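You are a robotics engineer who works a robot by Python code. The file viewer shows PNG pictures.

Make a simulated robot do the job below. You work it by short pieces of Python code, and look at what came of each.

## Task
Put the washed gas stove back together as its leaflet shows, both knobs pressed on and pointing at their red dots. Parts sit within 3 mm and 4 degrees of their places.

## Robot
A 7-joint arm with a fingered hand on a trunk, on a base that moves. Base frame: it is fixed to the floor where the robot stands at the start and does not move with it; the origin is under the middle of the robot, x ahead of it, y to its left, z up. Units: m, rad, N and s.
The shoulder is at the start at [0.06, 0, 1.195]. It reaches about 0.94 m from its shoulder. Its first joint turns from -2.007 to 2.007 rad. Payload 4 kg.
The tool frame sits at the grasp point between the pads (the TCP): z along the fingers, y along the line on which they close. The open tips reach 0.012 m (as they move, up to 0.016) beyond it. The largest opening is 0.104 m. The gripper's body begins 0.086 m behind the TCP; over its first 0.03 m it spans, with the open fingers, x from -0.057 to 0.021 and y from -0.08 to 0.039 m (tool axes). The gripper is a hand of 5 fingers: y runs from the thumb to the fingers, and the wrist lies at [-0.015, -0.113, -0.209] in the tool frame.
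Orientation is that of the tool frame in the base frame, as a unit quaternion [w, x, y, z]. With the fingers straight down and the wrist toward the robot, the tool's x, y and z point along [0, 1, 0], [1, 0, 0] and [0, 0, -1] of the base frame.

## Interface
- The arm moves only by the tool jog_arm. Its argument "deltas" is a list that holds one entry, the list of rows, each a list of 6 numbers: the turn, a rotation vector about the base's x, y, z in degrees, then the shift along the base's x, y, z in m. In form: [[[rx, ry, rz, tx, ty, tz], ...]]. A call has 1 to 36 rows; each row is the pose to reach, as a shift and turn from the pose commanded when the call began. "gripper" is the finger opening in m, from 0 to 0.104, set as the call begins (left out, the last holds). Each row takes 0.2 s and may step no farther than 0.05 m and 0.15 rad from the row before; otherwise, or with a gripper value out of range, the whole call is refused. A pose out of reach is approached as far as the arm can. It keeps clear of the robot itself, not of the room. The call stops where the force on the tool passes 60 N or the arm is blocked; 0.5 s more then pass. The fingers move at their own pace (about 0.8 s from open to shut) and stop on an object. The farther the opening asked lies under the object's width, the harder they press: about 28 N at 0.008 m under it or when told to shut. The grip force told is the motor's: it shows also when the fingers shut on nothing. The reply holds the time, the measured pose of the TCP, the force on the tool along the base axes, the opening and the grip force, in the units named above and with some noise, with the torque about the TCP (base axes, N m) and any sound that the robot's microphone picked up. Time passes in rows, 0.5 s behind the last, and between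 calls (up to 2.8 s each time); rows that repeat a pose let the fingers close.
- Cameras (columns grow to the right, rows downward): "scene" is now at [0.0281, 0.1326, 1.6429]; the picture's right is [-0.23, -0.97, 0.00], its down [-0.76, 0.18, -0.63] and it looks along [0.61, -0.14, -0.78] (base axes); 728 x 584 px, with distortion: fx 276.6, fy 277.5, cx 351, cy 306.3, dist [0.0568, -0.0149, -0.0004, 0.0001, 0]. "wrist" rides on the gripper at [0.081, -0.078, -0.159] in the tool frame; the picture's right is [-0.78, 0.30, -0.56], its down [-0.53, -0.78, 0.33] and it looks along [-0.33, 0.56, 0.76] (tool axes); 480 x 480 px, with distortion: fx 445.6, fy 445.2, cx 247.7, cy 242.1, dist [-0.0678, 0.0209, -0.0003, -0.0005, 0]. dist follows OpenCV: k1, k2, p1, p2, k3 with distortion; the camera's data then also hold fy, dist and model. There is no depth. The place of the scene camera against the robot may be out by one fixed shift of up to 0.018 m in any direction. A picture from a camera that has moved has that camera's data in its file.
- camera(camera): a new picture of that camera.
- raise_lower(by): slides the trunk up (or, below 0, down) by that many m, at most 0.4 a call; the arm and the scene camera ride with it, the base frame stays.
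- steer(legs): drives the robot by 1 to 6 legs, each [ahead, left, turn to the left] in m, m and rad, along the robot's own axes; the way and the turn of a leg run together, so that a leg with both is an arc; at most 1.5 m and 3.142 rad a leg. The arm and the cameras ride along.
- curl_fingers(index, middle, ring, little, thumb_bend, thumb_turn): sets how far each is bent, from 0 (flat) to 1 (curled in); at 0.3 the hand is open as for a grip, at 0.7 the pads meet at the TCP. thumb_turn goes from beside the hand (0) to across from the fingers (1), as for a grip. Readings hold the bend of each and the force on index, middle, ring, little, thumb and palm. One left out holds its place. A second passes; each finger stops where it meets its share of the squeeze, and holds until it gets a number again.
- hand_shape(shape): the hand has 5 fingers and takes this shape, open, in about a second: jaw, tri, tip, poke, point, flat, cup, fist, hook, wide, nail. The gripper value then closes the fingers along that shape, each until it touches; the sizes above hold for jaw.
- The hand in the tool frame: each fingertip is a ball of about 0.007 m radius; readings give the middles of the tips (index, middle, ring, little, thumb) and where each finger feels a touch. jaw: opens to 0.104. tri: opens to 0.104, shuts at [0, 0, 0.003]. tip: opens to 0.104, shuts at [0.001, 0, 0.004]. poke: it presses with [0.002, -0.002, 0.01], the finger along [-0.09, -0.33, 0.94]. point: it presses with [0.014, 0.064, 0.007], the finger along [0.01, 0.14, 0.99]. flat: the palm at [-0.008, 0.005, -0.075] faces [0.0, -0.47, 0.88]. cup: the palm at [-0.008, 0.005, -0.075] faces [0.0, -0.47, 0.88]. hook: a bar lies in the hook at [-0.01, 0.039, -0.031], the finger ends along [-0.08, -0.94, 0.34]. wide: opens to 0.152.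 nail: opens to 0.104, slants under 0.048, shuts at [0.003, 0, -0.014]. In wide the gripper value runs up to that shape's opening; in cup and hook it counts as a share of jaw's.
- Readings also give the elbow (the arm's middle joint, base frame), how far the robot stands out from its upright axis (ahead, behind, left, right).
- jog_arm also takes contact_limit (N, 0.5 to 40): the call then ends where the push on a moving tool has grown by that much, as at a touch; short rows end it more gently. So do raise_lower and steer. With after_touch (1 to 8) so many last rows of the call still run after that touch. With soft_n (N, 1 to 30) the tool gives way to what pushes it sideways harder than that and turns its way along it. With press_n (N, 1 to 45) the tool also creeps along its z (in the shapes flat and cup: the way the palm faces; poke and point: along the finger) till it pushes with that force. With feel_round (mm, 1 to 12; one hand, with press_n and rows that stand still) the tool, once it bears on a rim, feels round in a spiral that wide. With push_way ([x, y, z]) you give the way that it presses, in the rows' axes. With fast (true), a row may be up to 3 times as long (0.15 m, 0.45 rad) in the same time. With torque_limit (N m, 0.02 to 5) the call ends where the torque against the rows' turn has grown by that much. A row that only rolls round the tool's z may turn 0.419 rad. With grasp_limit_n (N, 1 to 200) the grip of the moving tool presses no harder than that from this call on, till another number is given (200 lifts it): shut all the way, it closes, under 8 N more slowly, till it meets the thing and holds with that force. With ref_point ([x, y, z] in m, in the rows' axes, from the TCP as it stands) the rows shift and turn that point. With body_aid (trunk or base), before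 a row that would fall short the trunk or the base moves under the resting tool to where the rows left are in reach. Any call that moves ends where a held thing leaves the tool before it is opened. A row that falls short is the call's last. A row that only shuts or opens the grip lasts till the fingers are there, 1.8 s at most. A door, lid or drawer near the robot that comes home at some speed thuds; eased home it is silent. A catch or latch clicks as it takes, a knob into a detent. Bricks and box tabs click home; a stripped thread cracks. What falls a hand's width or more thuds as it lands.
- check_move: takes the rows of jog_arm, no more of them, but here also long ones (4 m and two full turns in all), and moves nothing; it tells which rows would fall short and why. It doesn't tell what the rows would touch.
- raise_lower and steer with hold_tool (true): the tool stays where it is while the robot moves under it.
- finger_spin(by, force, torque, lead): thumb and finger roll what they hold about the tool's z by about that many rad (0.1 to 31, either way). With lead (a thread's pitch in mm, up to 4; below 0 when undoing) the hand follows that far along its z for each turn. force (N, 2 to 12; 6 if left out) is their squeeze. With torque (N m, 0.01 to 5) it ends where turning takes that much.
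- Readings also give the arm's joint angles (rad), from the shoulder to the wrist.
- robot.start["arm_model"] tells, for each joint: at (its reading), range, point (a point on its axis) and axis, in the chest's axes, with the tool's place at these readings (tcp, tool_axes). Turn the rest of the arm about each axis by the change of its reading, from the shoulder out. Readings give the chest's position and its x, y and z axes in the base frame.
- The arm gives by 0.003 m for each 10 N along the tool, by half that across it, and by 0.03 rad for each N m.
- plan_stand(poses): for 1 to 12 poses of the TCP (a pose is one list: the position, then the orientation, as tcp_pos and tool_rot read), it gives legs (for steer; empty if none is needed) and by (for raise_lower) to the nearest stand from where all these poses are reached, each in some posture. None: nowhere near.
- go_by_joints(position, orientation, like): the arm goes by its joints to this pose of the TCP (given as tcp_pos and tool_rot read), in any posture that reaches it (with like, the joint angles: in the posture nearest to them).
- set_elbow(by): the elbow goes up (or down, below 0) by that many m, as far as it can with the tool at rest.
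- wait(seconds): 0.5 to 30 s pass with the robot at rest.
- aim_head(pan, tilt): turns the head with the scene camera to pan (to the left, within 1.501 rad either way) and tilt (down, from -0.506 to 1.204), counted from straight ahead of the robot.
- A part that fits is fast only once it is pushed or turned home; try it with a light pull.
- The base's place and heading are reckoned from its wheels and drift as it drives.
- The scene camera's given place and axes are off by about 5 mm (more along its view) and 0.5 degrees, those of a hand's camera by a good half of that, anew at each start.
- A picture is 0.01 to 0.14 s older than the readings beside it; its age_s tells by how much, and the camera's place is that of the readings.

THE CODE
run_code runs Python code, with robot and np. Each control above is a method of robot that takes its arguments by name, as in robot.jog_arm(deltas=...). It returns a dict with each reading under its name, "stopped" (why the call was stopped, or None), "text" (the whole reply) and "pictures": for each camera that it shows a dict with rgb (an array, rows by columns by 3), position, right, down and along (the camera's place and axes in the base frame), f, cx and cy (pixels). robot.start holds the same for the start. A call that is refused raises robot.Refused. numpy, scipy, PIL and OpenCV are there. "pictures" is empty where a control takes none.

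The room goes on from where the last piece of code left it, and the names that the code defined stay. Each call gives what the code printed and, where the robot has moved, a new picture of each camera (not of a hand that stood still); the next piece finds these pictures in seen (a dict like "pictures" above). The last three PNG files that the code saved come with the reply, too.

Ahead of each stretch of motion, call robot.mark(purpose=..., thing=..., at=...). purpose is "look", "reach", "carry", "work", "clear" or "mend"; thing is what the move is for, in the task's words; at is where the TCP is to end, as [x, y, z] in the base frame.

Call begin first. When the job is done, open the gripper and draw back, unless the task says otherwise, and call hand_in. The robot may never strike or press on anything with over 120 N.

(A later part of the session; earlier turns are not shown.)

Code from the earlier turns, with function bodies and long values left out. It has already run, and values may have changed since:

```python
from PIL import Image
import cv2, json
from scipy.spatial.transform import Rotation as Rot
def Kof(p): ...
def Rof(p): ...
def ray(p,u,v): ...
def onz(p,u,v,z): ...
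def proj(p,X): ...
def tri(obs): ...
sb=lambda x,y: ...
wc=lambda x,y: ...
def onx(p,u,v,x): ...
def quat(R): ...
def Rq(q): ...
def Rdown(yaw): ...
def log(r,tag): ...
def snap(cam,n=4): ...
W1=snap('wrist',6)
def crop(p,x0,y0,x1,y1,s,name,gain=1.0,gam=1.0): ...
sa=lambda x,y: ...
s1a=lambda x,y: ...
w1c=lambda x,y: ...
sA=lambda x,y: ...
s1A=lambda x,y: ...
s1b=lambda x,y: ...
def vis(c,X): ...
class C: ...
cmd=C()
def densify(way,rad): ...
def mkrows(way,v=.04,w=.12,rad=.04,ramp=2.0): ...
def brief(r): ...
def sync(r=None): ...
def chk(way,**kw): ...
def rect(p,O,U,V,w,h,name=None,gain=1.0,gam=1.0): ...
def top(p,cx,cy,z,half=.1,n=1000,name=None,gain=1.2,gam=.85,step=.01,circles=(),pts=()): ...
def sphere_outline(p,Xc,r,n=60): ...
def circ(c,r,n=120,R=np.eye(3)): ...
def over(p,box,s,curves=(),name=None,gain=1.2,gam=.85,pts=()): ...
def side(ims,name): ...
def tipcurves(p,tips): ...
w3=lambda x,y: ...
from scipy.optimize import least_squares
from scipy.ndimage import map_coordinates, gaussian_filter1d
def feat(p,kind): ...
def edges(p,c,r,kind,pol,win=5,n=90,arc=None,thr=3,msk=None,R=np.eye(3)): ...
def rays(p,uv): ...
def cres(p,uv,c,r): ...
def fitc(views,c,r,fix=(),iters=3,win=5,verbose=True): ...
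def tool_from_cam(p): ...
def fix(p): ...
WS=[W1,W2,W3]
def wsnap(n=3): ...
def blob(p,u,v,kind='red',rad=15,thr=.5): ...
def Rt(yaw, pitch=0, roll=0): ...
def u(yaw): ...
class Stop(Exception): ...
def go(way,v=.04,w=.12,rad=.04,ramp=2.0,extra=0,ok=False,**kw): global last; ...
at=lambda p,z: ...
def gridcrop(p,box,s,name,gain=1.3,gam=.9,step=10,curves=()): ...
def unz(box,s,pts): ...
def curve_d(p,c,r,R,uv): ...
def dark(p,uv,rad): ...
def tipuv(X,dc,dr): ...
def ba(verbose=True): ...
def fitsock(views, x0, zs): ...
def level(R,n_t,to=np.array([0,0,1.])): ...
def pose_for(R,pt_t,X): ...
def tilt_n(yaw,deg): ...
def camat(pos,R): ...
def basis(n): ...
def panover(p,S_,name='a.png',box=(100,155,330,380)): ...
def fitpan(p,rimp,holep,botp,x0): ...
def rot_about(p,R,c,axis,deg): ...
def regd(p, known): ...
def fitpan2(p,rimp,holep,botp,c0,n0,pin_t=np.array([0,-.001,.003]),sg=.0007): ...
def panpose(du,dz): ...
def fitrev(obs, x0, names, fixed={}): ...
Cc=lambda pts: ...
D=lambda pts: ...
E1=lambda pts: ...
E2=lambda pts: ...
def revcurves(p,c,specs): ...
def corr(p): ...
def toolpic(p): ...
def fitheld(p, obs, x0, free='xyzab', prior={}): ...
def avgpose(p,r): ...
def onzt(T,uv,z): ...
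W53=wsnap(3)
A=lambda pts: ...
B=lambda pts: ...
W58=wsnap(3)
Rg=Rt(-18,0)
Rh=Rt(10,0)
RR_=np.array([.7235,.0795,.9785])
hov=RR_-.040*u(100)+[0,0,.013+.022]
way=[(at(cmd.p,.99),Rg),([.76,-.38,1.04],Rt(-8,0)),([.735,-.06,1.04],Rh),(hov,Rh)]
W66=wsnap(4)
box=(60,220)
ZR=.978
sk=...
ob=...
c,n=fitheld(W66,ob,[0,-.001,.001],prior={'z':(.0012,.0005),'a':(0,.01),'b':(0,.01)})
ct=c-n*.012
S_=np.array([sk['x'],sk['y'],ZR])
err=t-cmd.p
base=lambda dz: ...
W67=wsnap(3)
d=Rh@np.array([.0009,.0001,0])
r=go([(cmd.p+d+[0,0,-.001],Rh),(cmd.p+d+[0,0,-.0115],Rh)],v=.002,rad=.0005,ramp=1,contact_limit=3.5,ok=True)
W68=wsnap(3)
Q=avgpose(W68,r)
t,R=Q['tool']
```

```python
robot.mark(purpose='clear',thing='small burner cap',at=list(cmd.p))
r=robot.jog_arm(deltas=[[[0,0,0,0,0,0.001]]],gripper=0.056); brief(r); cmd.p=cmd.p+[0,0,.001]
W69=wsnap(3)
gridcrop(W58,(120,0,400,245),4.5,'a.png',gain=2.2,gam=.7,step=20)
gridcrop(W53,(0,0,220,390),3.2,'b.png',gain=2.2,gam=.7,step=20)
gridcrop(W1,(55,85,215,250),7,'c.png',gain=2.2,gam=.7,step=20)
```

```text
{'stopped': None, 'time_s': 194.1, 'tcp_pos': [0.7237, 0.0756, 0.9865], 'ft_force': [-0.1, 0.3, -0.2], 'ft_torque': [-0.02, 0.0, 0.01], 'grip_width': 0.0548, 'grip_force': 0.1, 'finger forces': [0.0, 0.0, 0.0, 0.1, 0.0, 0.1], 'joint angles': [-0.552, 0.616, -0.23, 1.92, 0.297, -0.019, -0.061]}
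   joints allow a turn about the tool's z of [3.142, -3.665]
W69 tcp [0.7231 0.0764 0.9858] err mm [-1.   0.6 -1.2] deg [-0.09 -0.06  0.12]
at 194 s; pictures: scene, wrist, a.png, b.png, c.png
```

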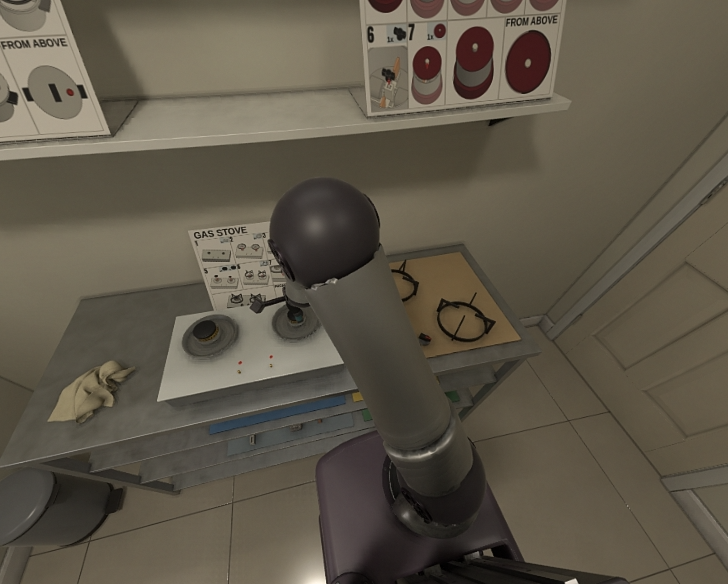

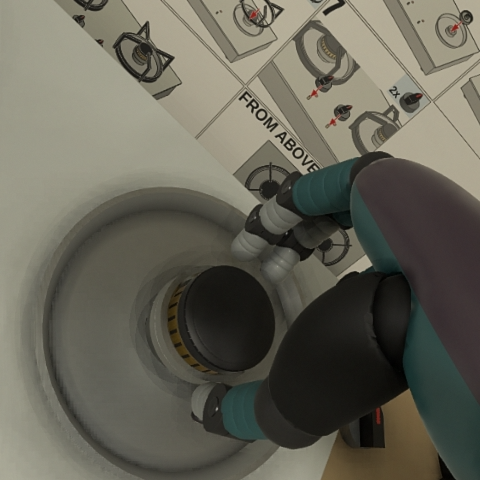

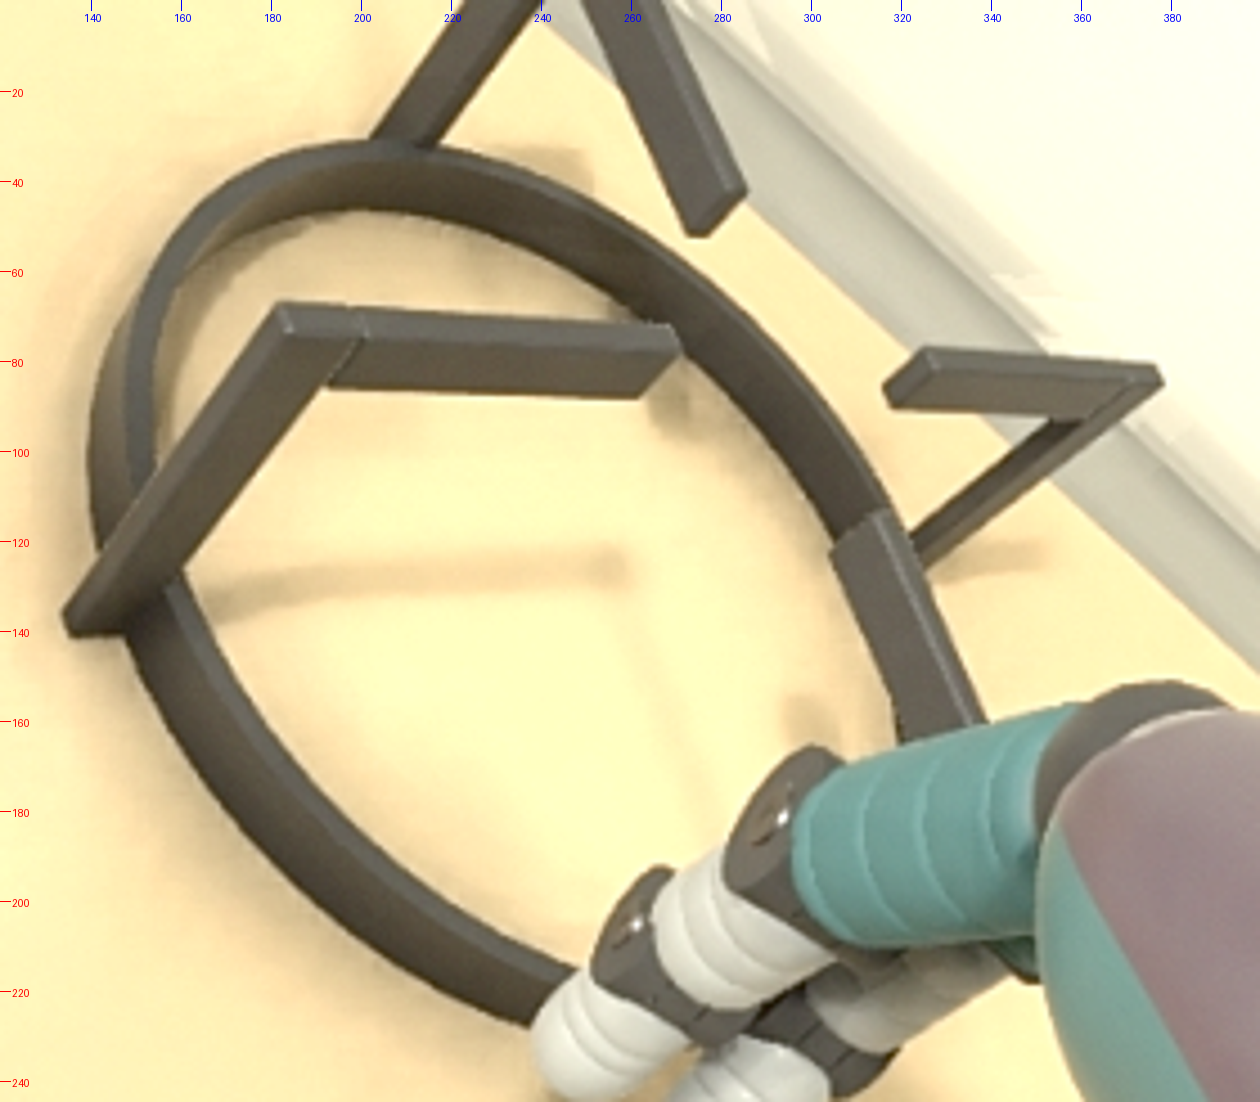

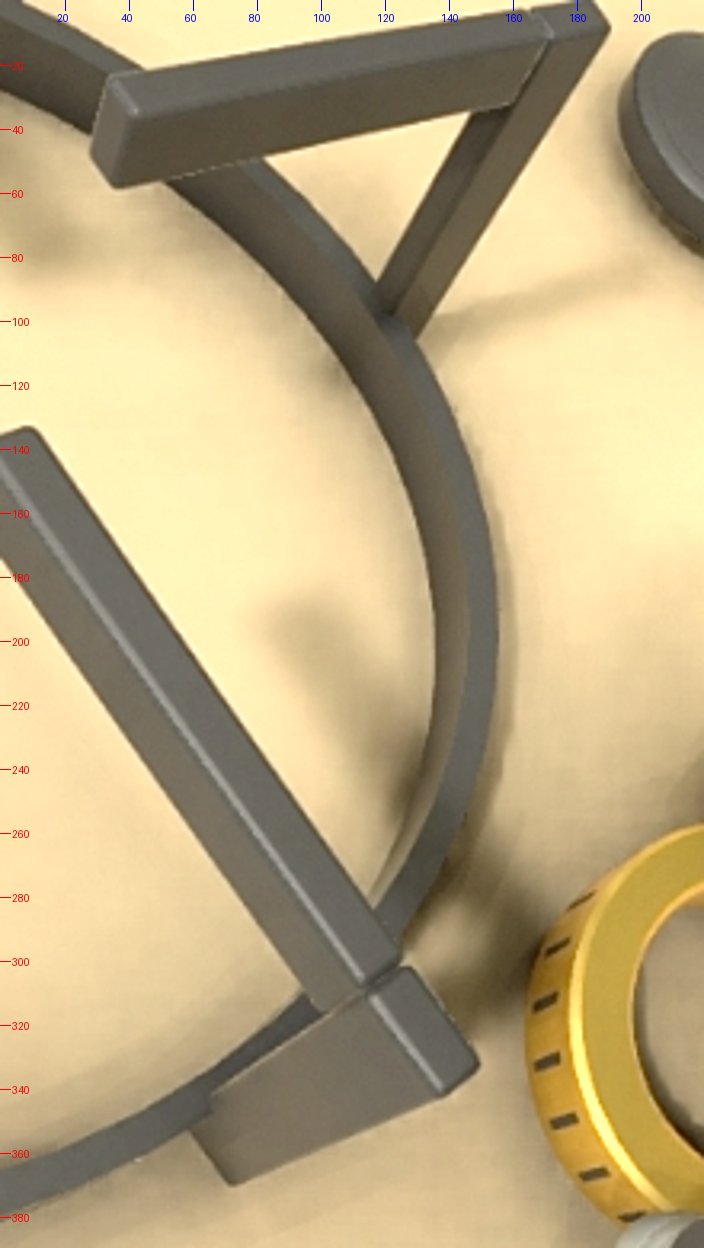

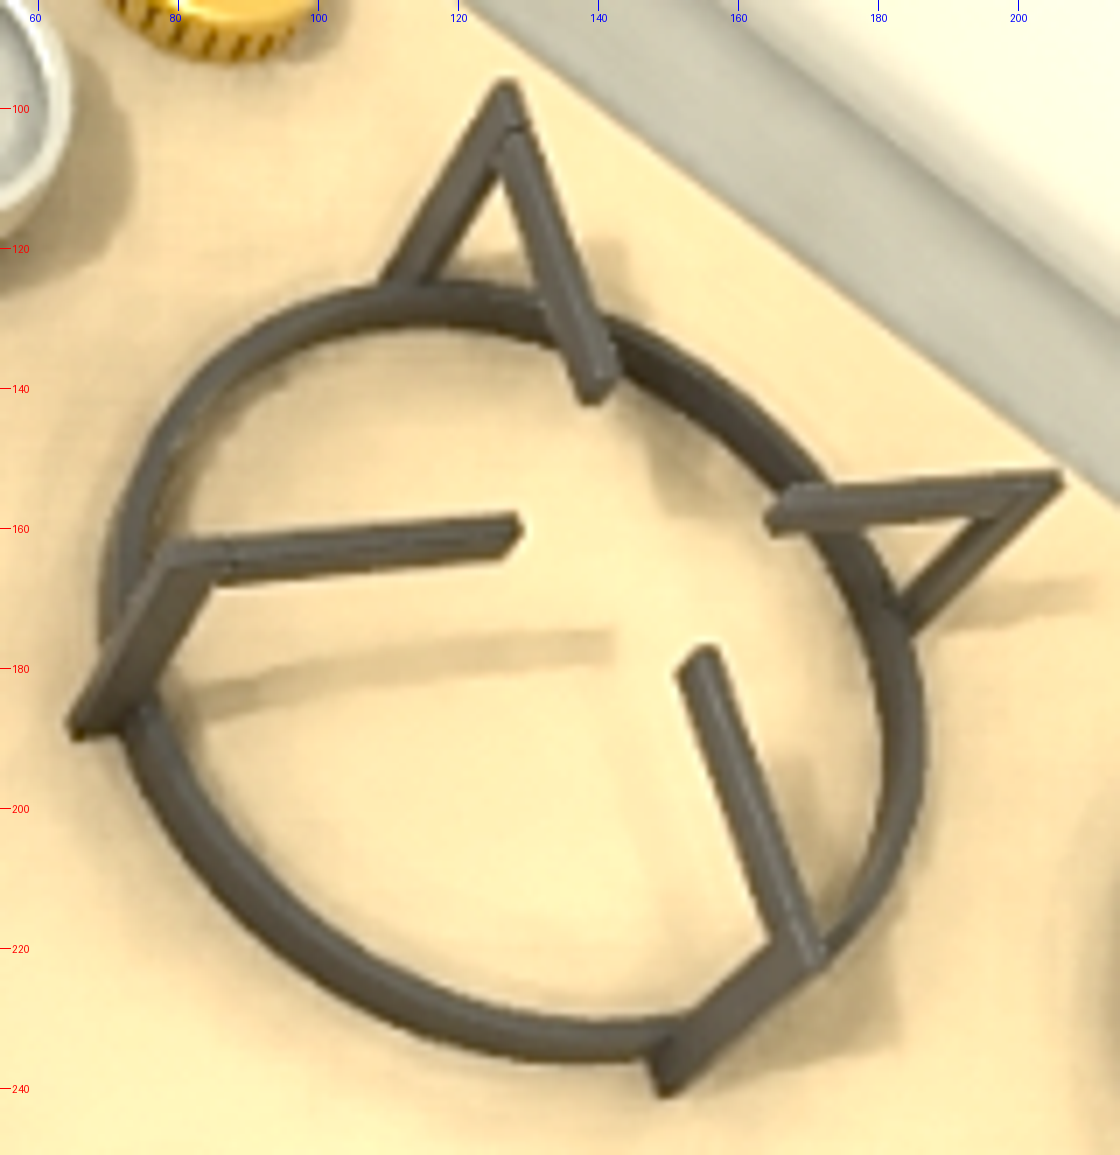

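```python
print(cmd.p, cmd.R)
robot.mark(purpose="clear",thing="small black cap",at=[0.7235,0.076,1.04])
r=go([(np.array([cmd.p[0],cmd.p[1],1.04]),cmd.R)],v=.025)
print(brief(r))
```

```text
[0.7241 0.0757 0.987 ] [[-0.1755  0.9845 -0.0016]
 [ 0.9845  0.1755  0.0027]
 [ 0.0029 -0.0011 -1.    ]]
{'stopped': None, 'time_s': 195.8, 'tcp_pos': [0.7229, 0.0766, 1.0401], 'ft_force': [0.3, -0.4, 1.2], 'ft_torque': [0.02, 0.03, 0.0], 'grip_width': 0.057, 'grip_force': 0.0, 'finger forces': [0.1, 0.0, 0.0, 0.1, 0.0, 0.0], 'joint angles': [-0.661, 0.501, -0.36, 1.909, 0.286, 0.126, -0.042]}
   joints allow a turn about the tool's z of [3.142, -3.665]
{'stopped': None, 'time_s': 195.8, 'tcp_pos': [0.7229, 0.0766, 1.0401], 'ft_force': [0.3, -0.4, 1.2], 'ft_torque': [0.02, 0.03, 0.0], 'grip_width': 0.057, 'grip_force': 0.0, 'finger forces': [0.1, 0.0, 0.0, 0.1, 0.0, 0.0], 'joint angles': [-0.661, 0.501, -0.36, 1.909, 0.286, 0.126, -0.042]}
   joints allow a turn about the tool's z of [3.142, -3.665]
None
at 196 s; pictures: scene, wrist
```

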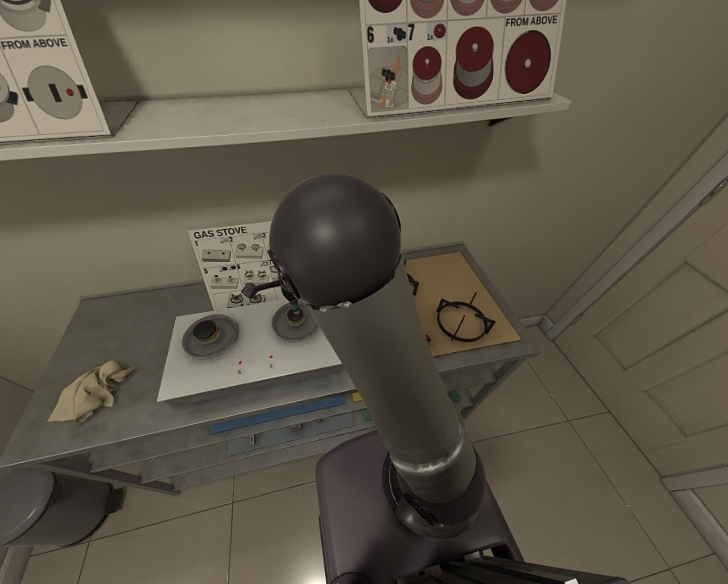

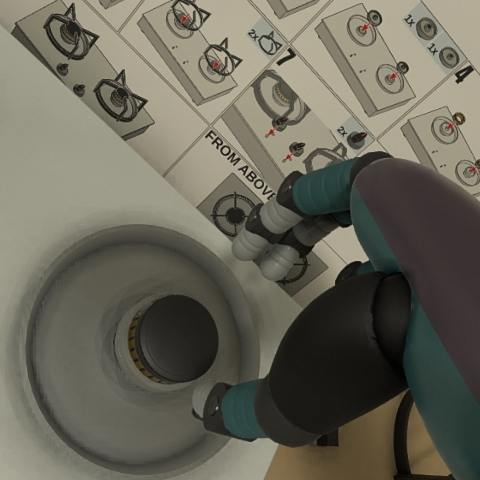

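```python
ims=[Image.fromarray(WS[i-1]['rgb']).resize((720,720),Image.BICUBIC) for i in (58,53,52,1)]
I=Image.new('RGB',(1440,1440))
for k,im in enumerate(ims): I.paste(im,((k%2)*720,(k//2)*720))
I.save('a.png')
print(len(WS))
Q=wsnap(4)
crop(Q,(170,100,340,300),6,'b.png') if False else None
gridcrop(Q,(150,90,350,310),5,'b.png')
```

```text
69
W70 tcp [0.7218 0.0774 1.0404] err mm [-2.3  1.7  0.4] deg [-0.09 -0.13  0.06]
at 196 s; pictures: a.png, b.png
```

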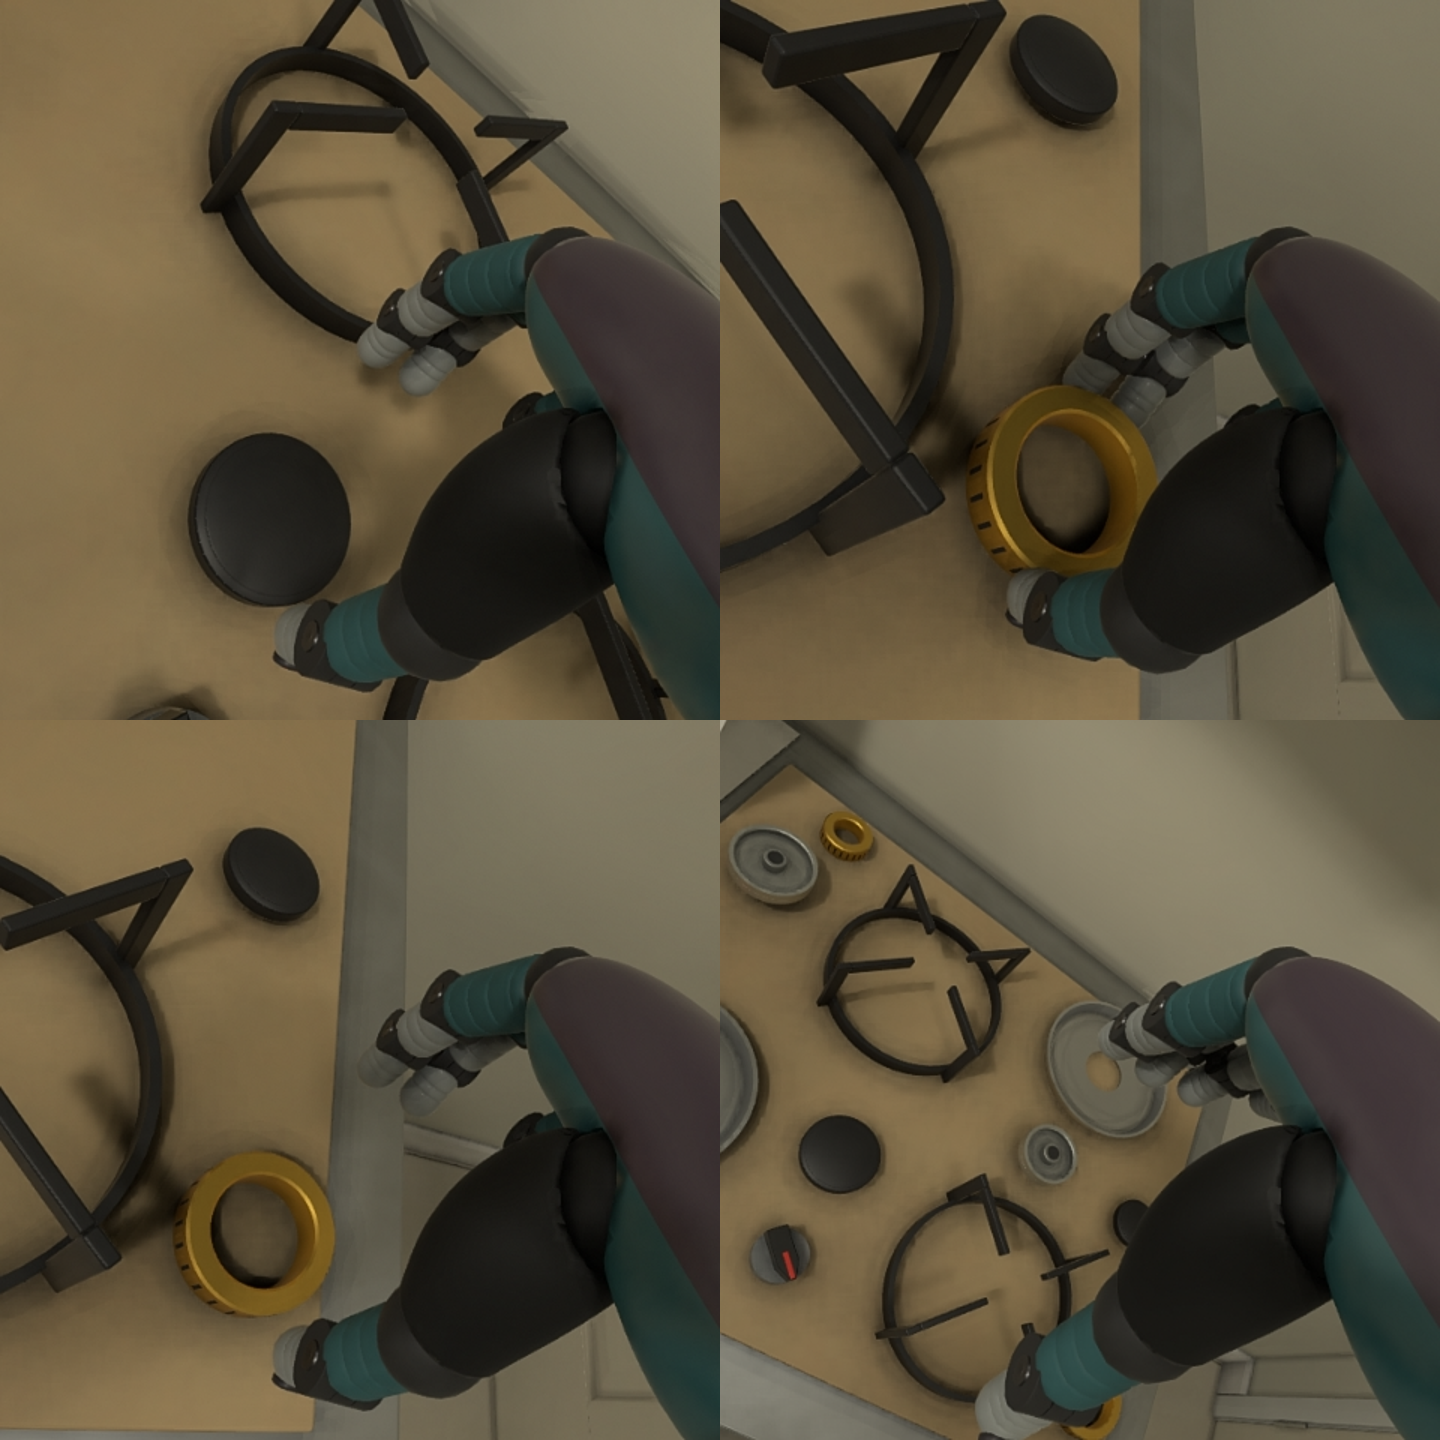

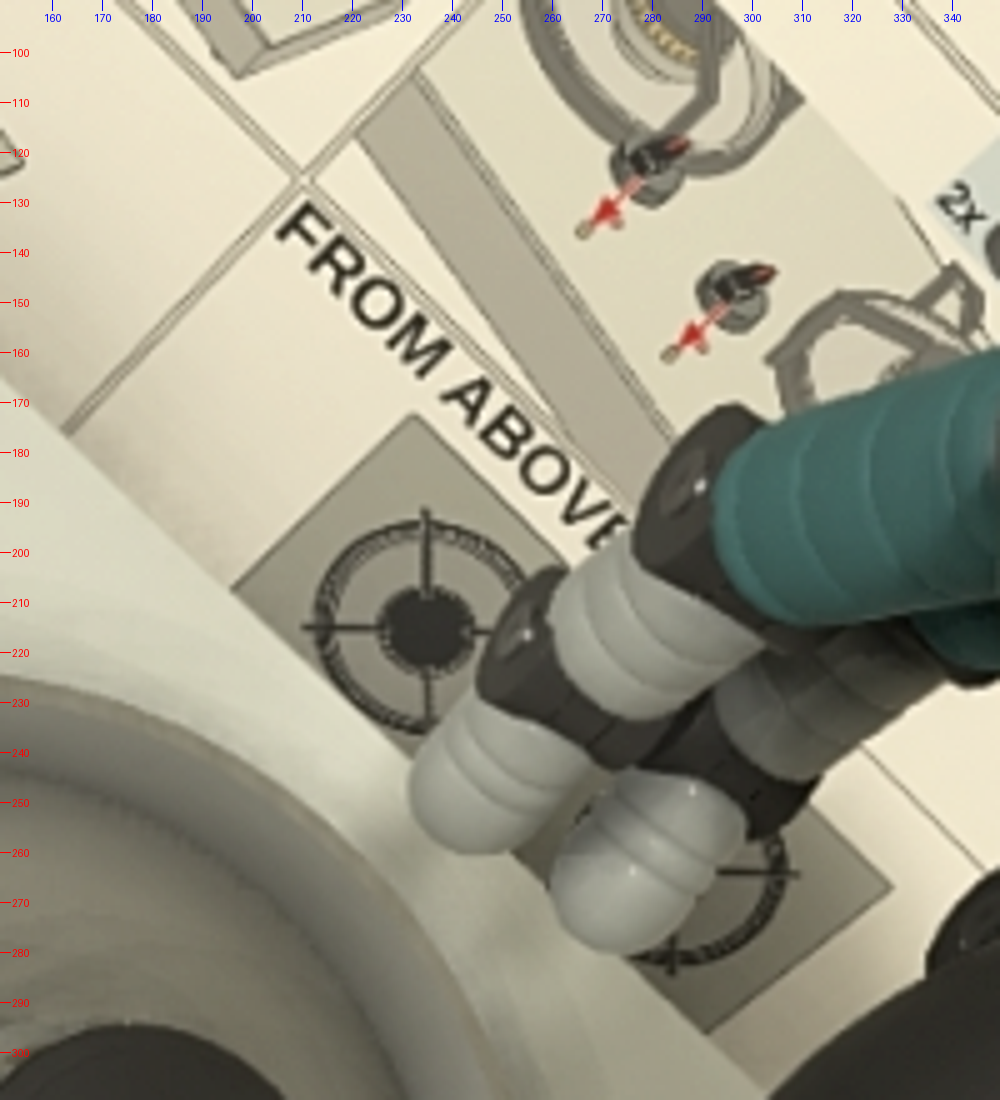

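```python
from scipy.ndimage import gaussian_filter, binary_dilation, binary_erosion, distance_transform_edt
GD=dict(ri=.0757,ro=.080,hr=.011,l0=.077,l1=.087,t=.005,H=.069,ha=.011,a0=.026)
def gboxes(D):
    B=[]
    for k in range(4):
        a=k*np.pi/2; e=np.array([np.cos(a),np.sin(a),0]); n=np.array([-np.sin(a),np.cos(a),0]); z=np.array([0,0,1.])
        for (r0,r1,z0,z1) in ((D['l0'],D['l1'],0,D['H']),(D['a0'],D['l1'],D['H']-D['ha'],D['H'])):
            B.append([e*r+n*s*D['t']/2+z*h for r in (r0,r1) for s in(-1,1) for h in (z0,z1)])
    N=64; t=np.linspace(0,2*np.pi,N+1)
    for k in range(N):
        B.append([[r*np.cos(a),r*np.sin(a),h] for r in (D['ri'],D['ro']) for a in (t[k],t[k+1]) for h in (0,D['hr'])])
    return np.array(B,float)
def rmask(p,B,ss=4):
    H,W=p['rgb'].shape[:2]; M=np.zeros((H*ss,W*ss),np.uint8)
    P=B.reshape(-1,3); c=(P-np.array(p['position']))@Rof(p)
    q=proj(p,P).reshape(len(B),-1,2); c=c.reshape(len(B),-1,3)
    for qi,ci in zip(q,c):
        if ci[:,2].min()<.02 or np.abs(ci[:,:2]/ci[:,2:]).max()>1.3: continue
        h=cv2.convexHull((((qi+.5)*ss-.5)*16).astype(np.int32)); cv2.fillConvexPoly(M,h,255,cv2.LINE_8,4)
    return cv2.resize(M,(W,H),interpolation=cv2.INTER_AREA)/255.
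def subdiv(B,n=3):
    return B
def gworld(c,Rg,D): return gboxes(D)@Rg.T+np.array(c)
def Rz(d): return Rot.from_euler('z',d,degrees=True).as_matrix()
def gedges(D,step=.004):
    # sample points on model edges with tangent
    P=[];T=[]
    B=gboxes(D)[:8]
    E=[(0,1),(2,3),(4,5),(6,7),(0,2),(1,3),(4,6),(5,7),(0,4),(1,5),(2,6),(3,7)]
    B0=gboxes(GD0)[:8]
    for b,b0 in zip(B,B0):
        for i,j in E:
            n=max(1,int(np.linalg.norm(b0[j]-b0[i])/step))
            for s in (np.arange(n)+.5)/n: P.append(b[i]+(b[j]-b[i])*s); T.append((b[j]-b[i])/np.linalg.norm(b[j]-b[i]))
    for r in (D['ri'],D['ro']):
        for h in (0,D['hr']):
            for a in np.linspace(0,2*np.pi,120,endpoint=False): P.append([r*np.cos(a),r*np.sin(a),h]); T.append([-np.sin(a),np.cos(a),0])
    return np.array(P),np.array(T)
GD0=dict(GD)
def silpts(p,c,Rg,D,win=5,msk=None,thr=2.5,edges_fn=None,boxes_fn=None,F=None,dmax=70):
    P,T=(edges_fn or gedges)(D); Pw=P@Rg.T+c; Tw=T@Rg.T
    cc=(Pw-np.array(p['position']))@Rof(p); ok=(cc[:,2]>.02)&(np.abs(cc[:,:2]/cc[:,2:]).max(1)<.75)
    M=rmask(p,(boxes_fn or gboxes)(D)@Rg.T+c); q=proj(p,Pw); tg=proj(p,Pw+1e-4*Tw)-q; nn=np.c_[tg[:,1],-tg[:,0]]; nn/=np.linalg.norm(nn,axis=1)[:,None]+1e-12
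    if F is None: F=p['rgb'].astype(float).mean(2)
    H,W=F.shape; s=np.arange(-win,win+.01,.25); out=[]
    for i in np.where(ok)[0]:
        if not(win+2<q[i,0]<W-win-3 and win+2<q[i,1]<H-win-3): continue
        m=lambda d:map_coordinates(M,[[q[i,1]+d*nn[i,1]],[q[i,0]+d*nn[i,0]]],order=1)[0]
        a,b,m0=m(1.3),m(-1.3),m(0)
        if a<.08 and b>.92: sg=1
        elif b<.08 and a>.92: sg=-1
        else: continue
        if not .3<m0<.78: continue
        n_=nn[i]*sg
        if m(sg*min(win,4))>.1: continue
        if msk is not None and msk[int(q[i,1]+.5),int(q[i,0]+.5)]: continue
        xy=q[i]+s[:,None]*n_; v=map_coordinates(F,[xy[:,1],xy[:,0]],order=1); g=gaussian_filter1d(v,2.5,order=1,mode='nearest')*4
        k=np.argmax(g)
        if k<2 or k>len(s)-3 or g[k]<thr or v[max(k-8,0)]>dmax: continue
        dk=(g[k-1]-g[k+1])/(2*(g[k-1]-2*g[k]+g[k+1])+1e-12); out.append((i,q[i]+(s[k]+dk*.25)*n_,n_))
    return np.array([o[0] for o in out],int),np.array([o[1] for o in out]).reshape(-1,2),np.array([o[2] for o in out]).reshape(-1,2)
HM=np.zeros((480,480),np.uint8)
cv2.fillPoly(HM,[np.array([(230,240),(250,190),(290,160),(380,143),(480,175),(480,480),(400,440),(300,450),(240,465),(175,445),(180,400),(255,380),(275,320),(320,280),(265,285)])],1); HM=HM>0
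def fitgr(items,D,freeD=(),wins=(8,5,3,3),free='xyw',verbose=True):
    # items: list of dict(p,c,yaw,(tilt),msk); each has own pose
    D=dict(D)
    for win in wins:
        ob=[silpts(it['p'],it['c'],it['R'],D,win,it.get('msk',HM)) for it in items]
        nf=len(free)
        def unpack(v):
            d=dict(D); d.update({k:D[k]+v[len(items)*nf+j] for j,k in enumerate(freeD)}); ps=[]
            for j,it in enumerate(items):
                x=dict(zip(free,v[j*nf:(j+1)*nf])); g=lambda k:x.get(k,0)
                ps.append((it['c']+[g('x'),g('y'),g('z')],Rot.from_rotvec(np.array([g('a'),g('b'),g('w')])*10).as_matrix()@it['R']))
            return d,ps
        def f(v):
            d,ps=unpack(v); P,T=gedges(d)
            return np.concatenate([((proj(it['p'],P[o[0]]@R.T+c)-o[1])*o[2]).sum(1) for it,o,(c,R) in zip(items,ob,ps) if len(o[0])]+[v[len(items)*nf:]/.003])
        s=least_squares(f,np.zeros(len(items)*nf+len(freeD)),x_scale=1e-3,loss='soft_l1',f_scale=.5,diff_step=None)
        D,ps=unpack(s.x)
        for it,(c,R),o in zip(items,ps,ob): it['c'],it['R'],it['ob']=c,R,o
    if verbose:
        print('rms',s.fun.std().round(2),'mad',np.median(np.abs(s.fun)).round(2),{k:round(float(D[k]),4) for k in freeD})
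        for it in items: print(len(it['ob'][0]),it['c'],Rot.from_matrix(it['R']).as_euler('xyz',degrees=True).round(2))
    return D
def gshow(it,D,s=2,box=(0,0,480,480),gain=1.8):
    P,T=gedges(D,.001); Pw=P@it['R'].T+it['c']; cc=(Pw-np.array(it['p']['position']))@Rof(it['p']); ok=(cc[:,2]>.02)&(np.abs(cc[:,:2]/cc[:,2:]).max(1)<.9)
    return over(it['p'],box,s,[proj(it['p'],Pw[ok]),it['ob'][1]] if 'ob' in it else [proj(it['p'],Pw[ok])],None,gain,.8)
def tile(ims,name,nc=2):
    w=max(i.size[0] for i in ims);h=max(i.size[1] for i in ims); I=Image.new('RGB',(w*nc,h*((len(ims)+nc-1)//nc)))
    for k,im in enumerate(ims): I.paste(im,((k%nc)*w,(k//nc)*h))
    I.save(name)
ZM=.858
G1=np.array([.8655,-.292,ZM]);G2=np.array([.657,-.460,ZM])
its=[dict(p=WS[57],c=G1,R=Rz(46.2)),dict(p=WS[0],c=G1,R=Rz(46.2)),dict(p=WS[0],c=G2,R=Rz(43.2)),dict(p=WS[51],c=G2,R=Rz(43.2)),dict(p=WS[52],c=G2,R=Rz(43.2))]
D1=fitgr(its,GD,(),wins=(8,6))
D1=fitgr(its,GD,list(GD),wins=(5,4,3,3),free='xyzw')
tile([gshow(its[k],D1,1.5) for k in (0,1,3,4)],'a.png')
```

```text
rms 1.59 mad 0.64 {}
291 [ 0.8686 -0.2916  0.858 ] [ 0.    0.   46.08]
393 [ 0.8683 -0.2919  0.858 ] [ 0.    0.   46.58]
329 [ 0.6583 -0.4622  0.858 ] [ 0.    0.   44.12]
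144 [ 0.6563 -0.4622  0.858 ] [ 0.    0.   44.34]
134 [ 0.6569 -0.4623  0.858 ] [ 0.    0.   44.22]
rms 0.42 mad 0.14 {'ri': 0.0753, 'ro': 0.0796, 'hr': 0.013, 'l0': 0.0781, 'l1': 0.0877, 't': 0.0044, 'H': 0.0667, 'ha': 0.0102, 'a0': 0.0264}
296 [ 0.8657 -0.2912  0.8612] [ 0.    0.   46.47]
400 [ 0.8672 -0.2917  0.86  ] [ 0.    0.   46.48]
322 [ 0.6575 -0.4613  0.8604] [ 0.    0.   44.01]
137 [ 0.6557 -0.4611  0.8613] [ 0.    0.   43.92]
127 [ 0.6563 -0.4612  0.8605] [ 0.    0.   43.97]
at 196 s; pictures: a.png
```

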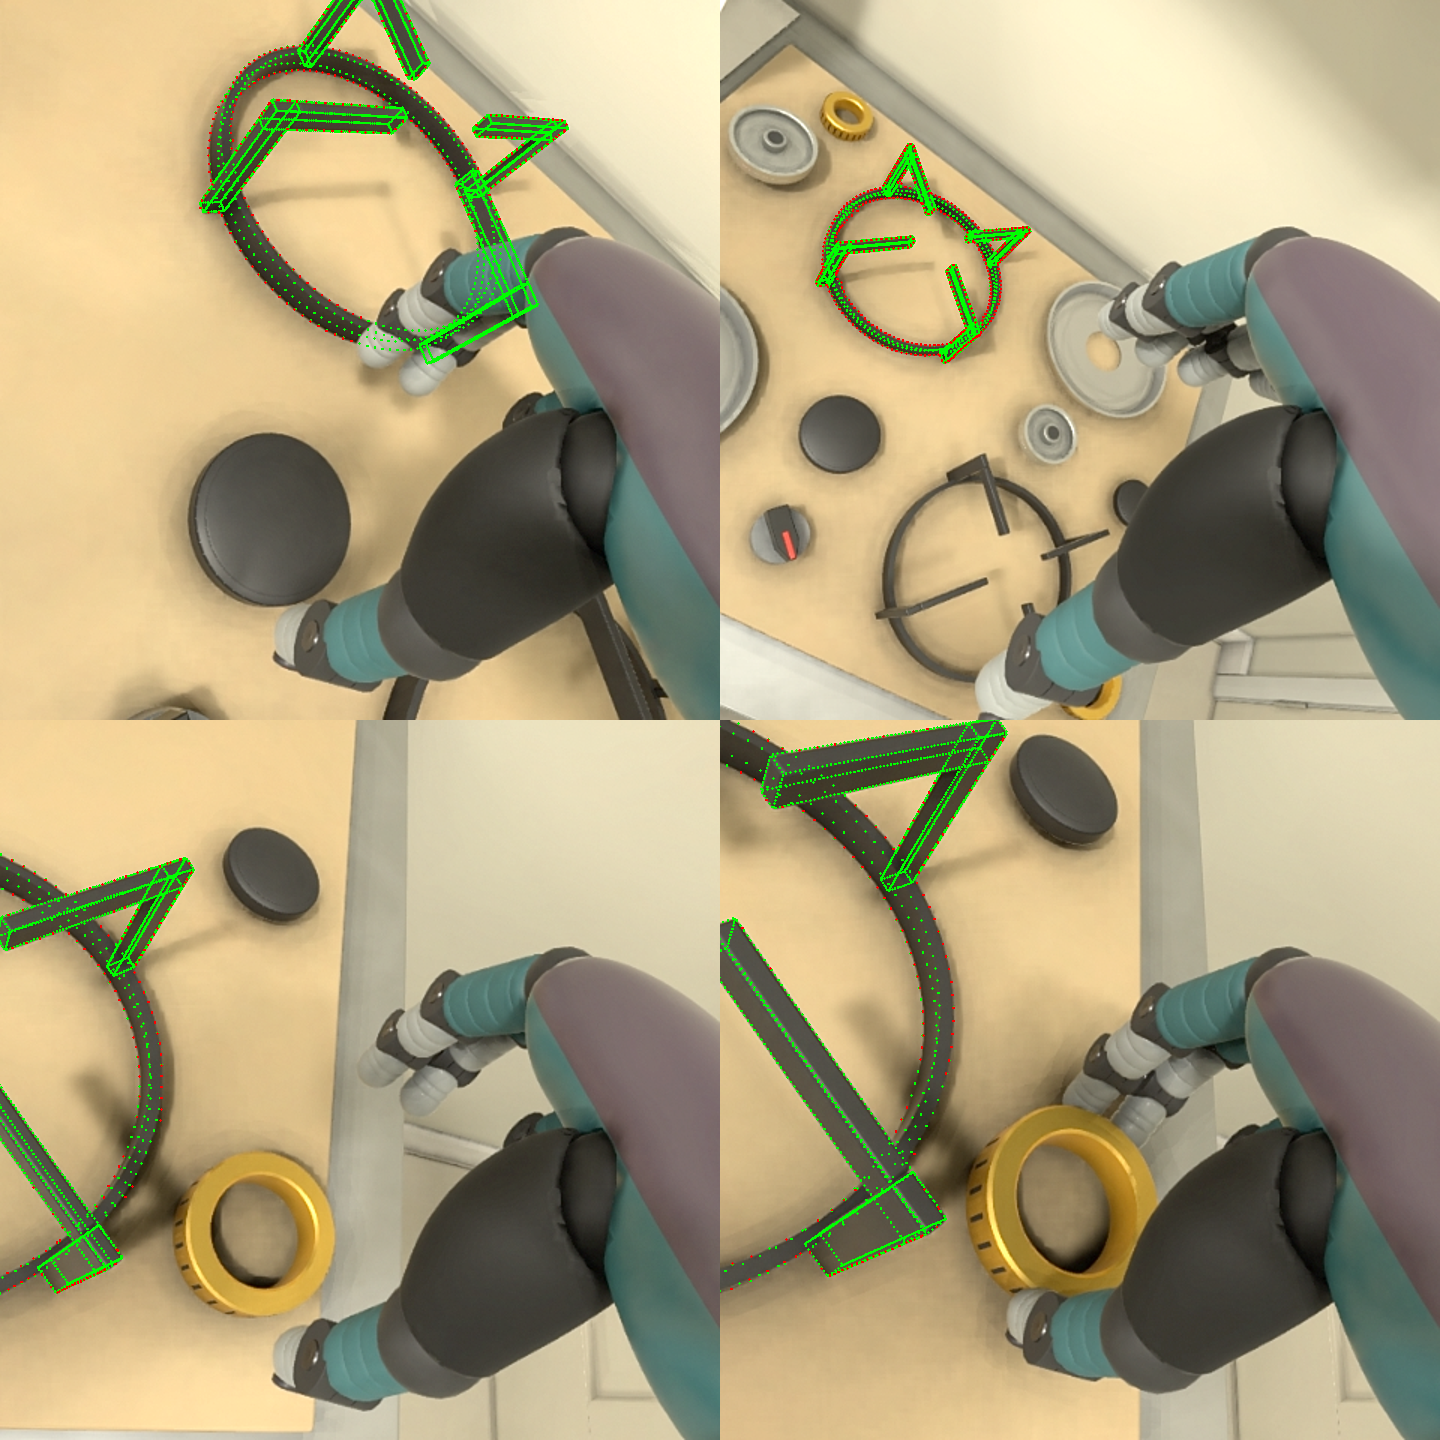

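```python
GD=dict(D1)
G1=np.array([.866,-.2913,.8607]);G2=np.array([.6565,-.4612,.8607]); Y1,Y2=46.5,44.0
RG=.039
def gtcp(c,yaw,z): return at(np.array(c)+RG*u(yaw-90),z)
print(u(30),gtcp(G1,Y1,.9255))
BL=np.array([.727,.331,.935]);BR=np.array([.7238,.079,.935])
w=[(np.array([.79,-.10,1.04]),Rt(25)),(gtcp(G1,Y1,.985),Rt(Y1)),(gtcp(G1,Y1,.9255),Rt(Y1))]
chk(w)
for yaw,c,z in ((Y1,G1,.9255),(Y1,G1,1.08),(44.2,BL,1.08),(44.2,BL,1.0),(Y2,G2,.9255),(Y2-90,G2,.9255),(44.2,BR,1.0),(-45.8,BR,1.0)):
    print(yaw,c); chk([(gtcp(c,yaw,z),Rt(yaw))],v=.1,w=.3)
```

```text
[0.866 0.5   0.   ] [ 0.8943 -0.3181  0.9255]
15 every row is in reach
fingertips at the last pose, as now bent (base frame): [[0.912, -0.286, 0.921], [0.925, -0.298, 0.921], [0.907, -0.34, 0.979], [0.914, -0.348, 0.986], [0.87, -0.344, 0.921]]
46.5 [ 0.866  -0.2913  0.8607]
7 every row is in reach
fingertips at the last pose, as now bent (base frame): [[0.912, -0.286, 0.921], [0.925, -0.298, 0.921], [0.907, -0.34, 0.979], [0.914, -0.348, 0.986], [0.87, -0.344, 0.921]]
46.5 [ 0.866  -0.2913  0.8607]
7 every row is in reach
fingertips at the last pose, as now bent (base frame): [[0.912, -0.286, 1.075], [0.925, -0.298, 1.075], [0.907, -0.34, 1.134], [0.914, -0.348, 1.141], [0.87, -0.344, 1.076]]
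44.2 [0.727 0.331 0.935]
5 every row is in reach
fingertips at the last pose, as now bent (base frame): [[0.773, 0.334, 1.075], [0.785, 0.322, 1.075], [0.766, 0.281, 1.134], [0.773, 0.272, 1.141], [0.729, 0.278, 1.076]]
44.2 [0.727 0.331 0.935]
5 every row is in reach
fingertips at the last pose, as now bent (base frame): [[0.773, 0.334, 0.995], [0.785, 0.322, 0.995], [0.766, 0.281, 1.054], [0.773, 0.272, 1.061], [0.729, 0.278, 0.996]]
44.0 [ 0.6565 -0.4612  0.8607]
8 every row is in reach
fingertips at the last pose, as now bent (base frame): [[0.702, -0.458, 0.921], [0.715, -0.471, 0.921], [0.695, -0.512, 0.979], [0.702, -0.52, 0.986], [0.658, -0.514, 0.921]]
-46.0 [ 0.6565 -0.4612  0.8607]
8 every row is in reach
fingertips at the last pose, as now bent (base frame): [[0.659, -0.507, 0.921], [0.646, -0.519, 0.921], [0.605, -0.5, 0.979], [0.596, -0.507, 0.986], [0.602, -0.462, 0.921]]
44.2 [0.7238 0.079  0.935 ]
4 every row is in reach
fingertips at the last pose, as now bent (base frame): [[0.77, 0.082, 0.995], [0.782, 0.07, 0.995], [0.763, 0.029, 1.054], [0.77, 0.02, 1.061], [0.725, 0.026, 0.996]]
-45.8 [0.7238 0.079  0.935 ]
6 every row is in reach
fingertips at the last pose, as now bent (base frame): [[0.726, 0.034, 0.995], [0.713, 0.021, 0.995], [0.673, 0.04, 1.054], [0.664, 0.033, 1.061], [0.67, 0.078, 0.996]]
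at 196 s; pictures: scene, wrist
```

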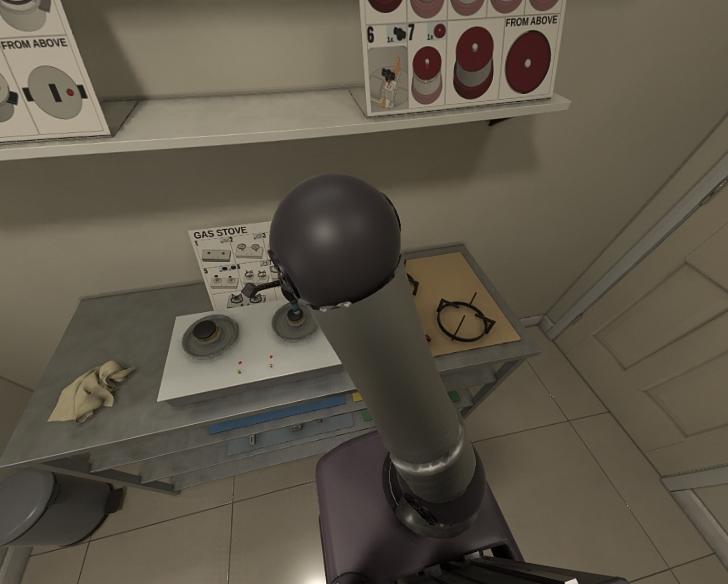

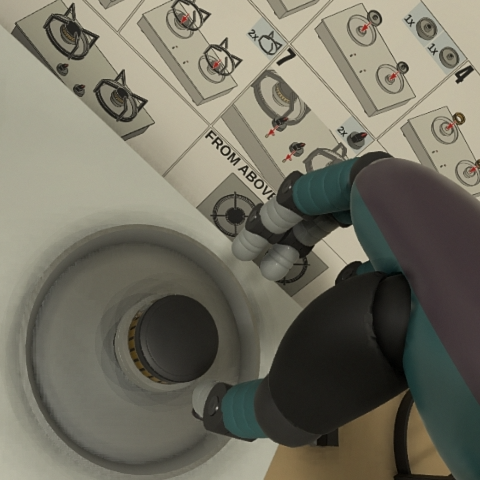

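```python
robot.mark(purpose="reach",thing="grate",at=[float(x) for x in gtcp(G1,Y1,.9255)])
r=go([(np.array([.80,-.12,1.03]),Rt(28)),(gtcp(G1,Y1,.965),Rt(Y1))],v=.045,rad=.08,gripper=.034,grasp_limit_n=40)
Q=wsnap(4)
it=dict(p=Q,c=G1.copy(),R=Rz(Y1)); fitgr([it],GD,(),wins=(10,6,4,3),free='xyzw')
gshow(it,GD,2).save('a.png')
```

```text
{'stopped': None, 'time_s': 198.9, 'tcp_pos': [0.8958, -0.3198, 0.9626], 'ft_force': [0.1, -0.7, 0.1], 'ft_torque': [0.02, 0.0, 0.05], 'grip_width': 0.0337, 'grip_force': 0.0, 'finger forces': [0.0, 0.0, 0.1, 0.1, 0.0, 0.1], 'joint angles': [0.656, 1.307, 0.534, 0.674, 0.134, 1.04, -1.408]}
   joints allow a turn about the tool's z of [2.793, -0.175]
W71 tcp [ 0.8958 -0.3199  0.9649] err mm [ 1.5 -1.7 -0.1] deg [-0.04 -0.28 -0.15]
rms 0.38 mad 0.19 {}
240 [ 0.8657 -0.2918  0.8612] [ 0.    0.   46.49]
at 199 s; pictures: scene, wrist, a.png
```

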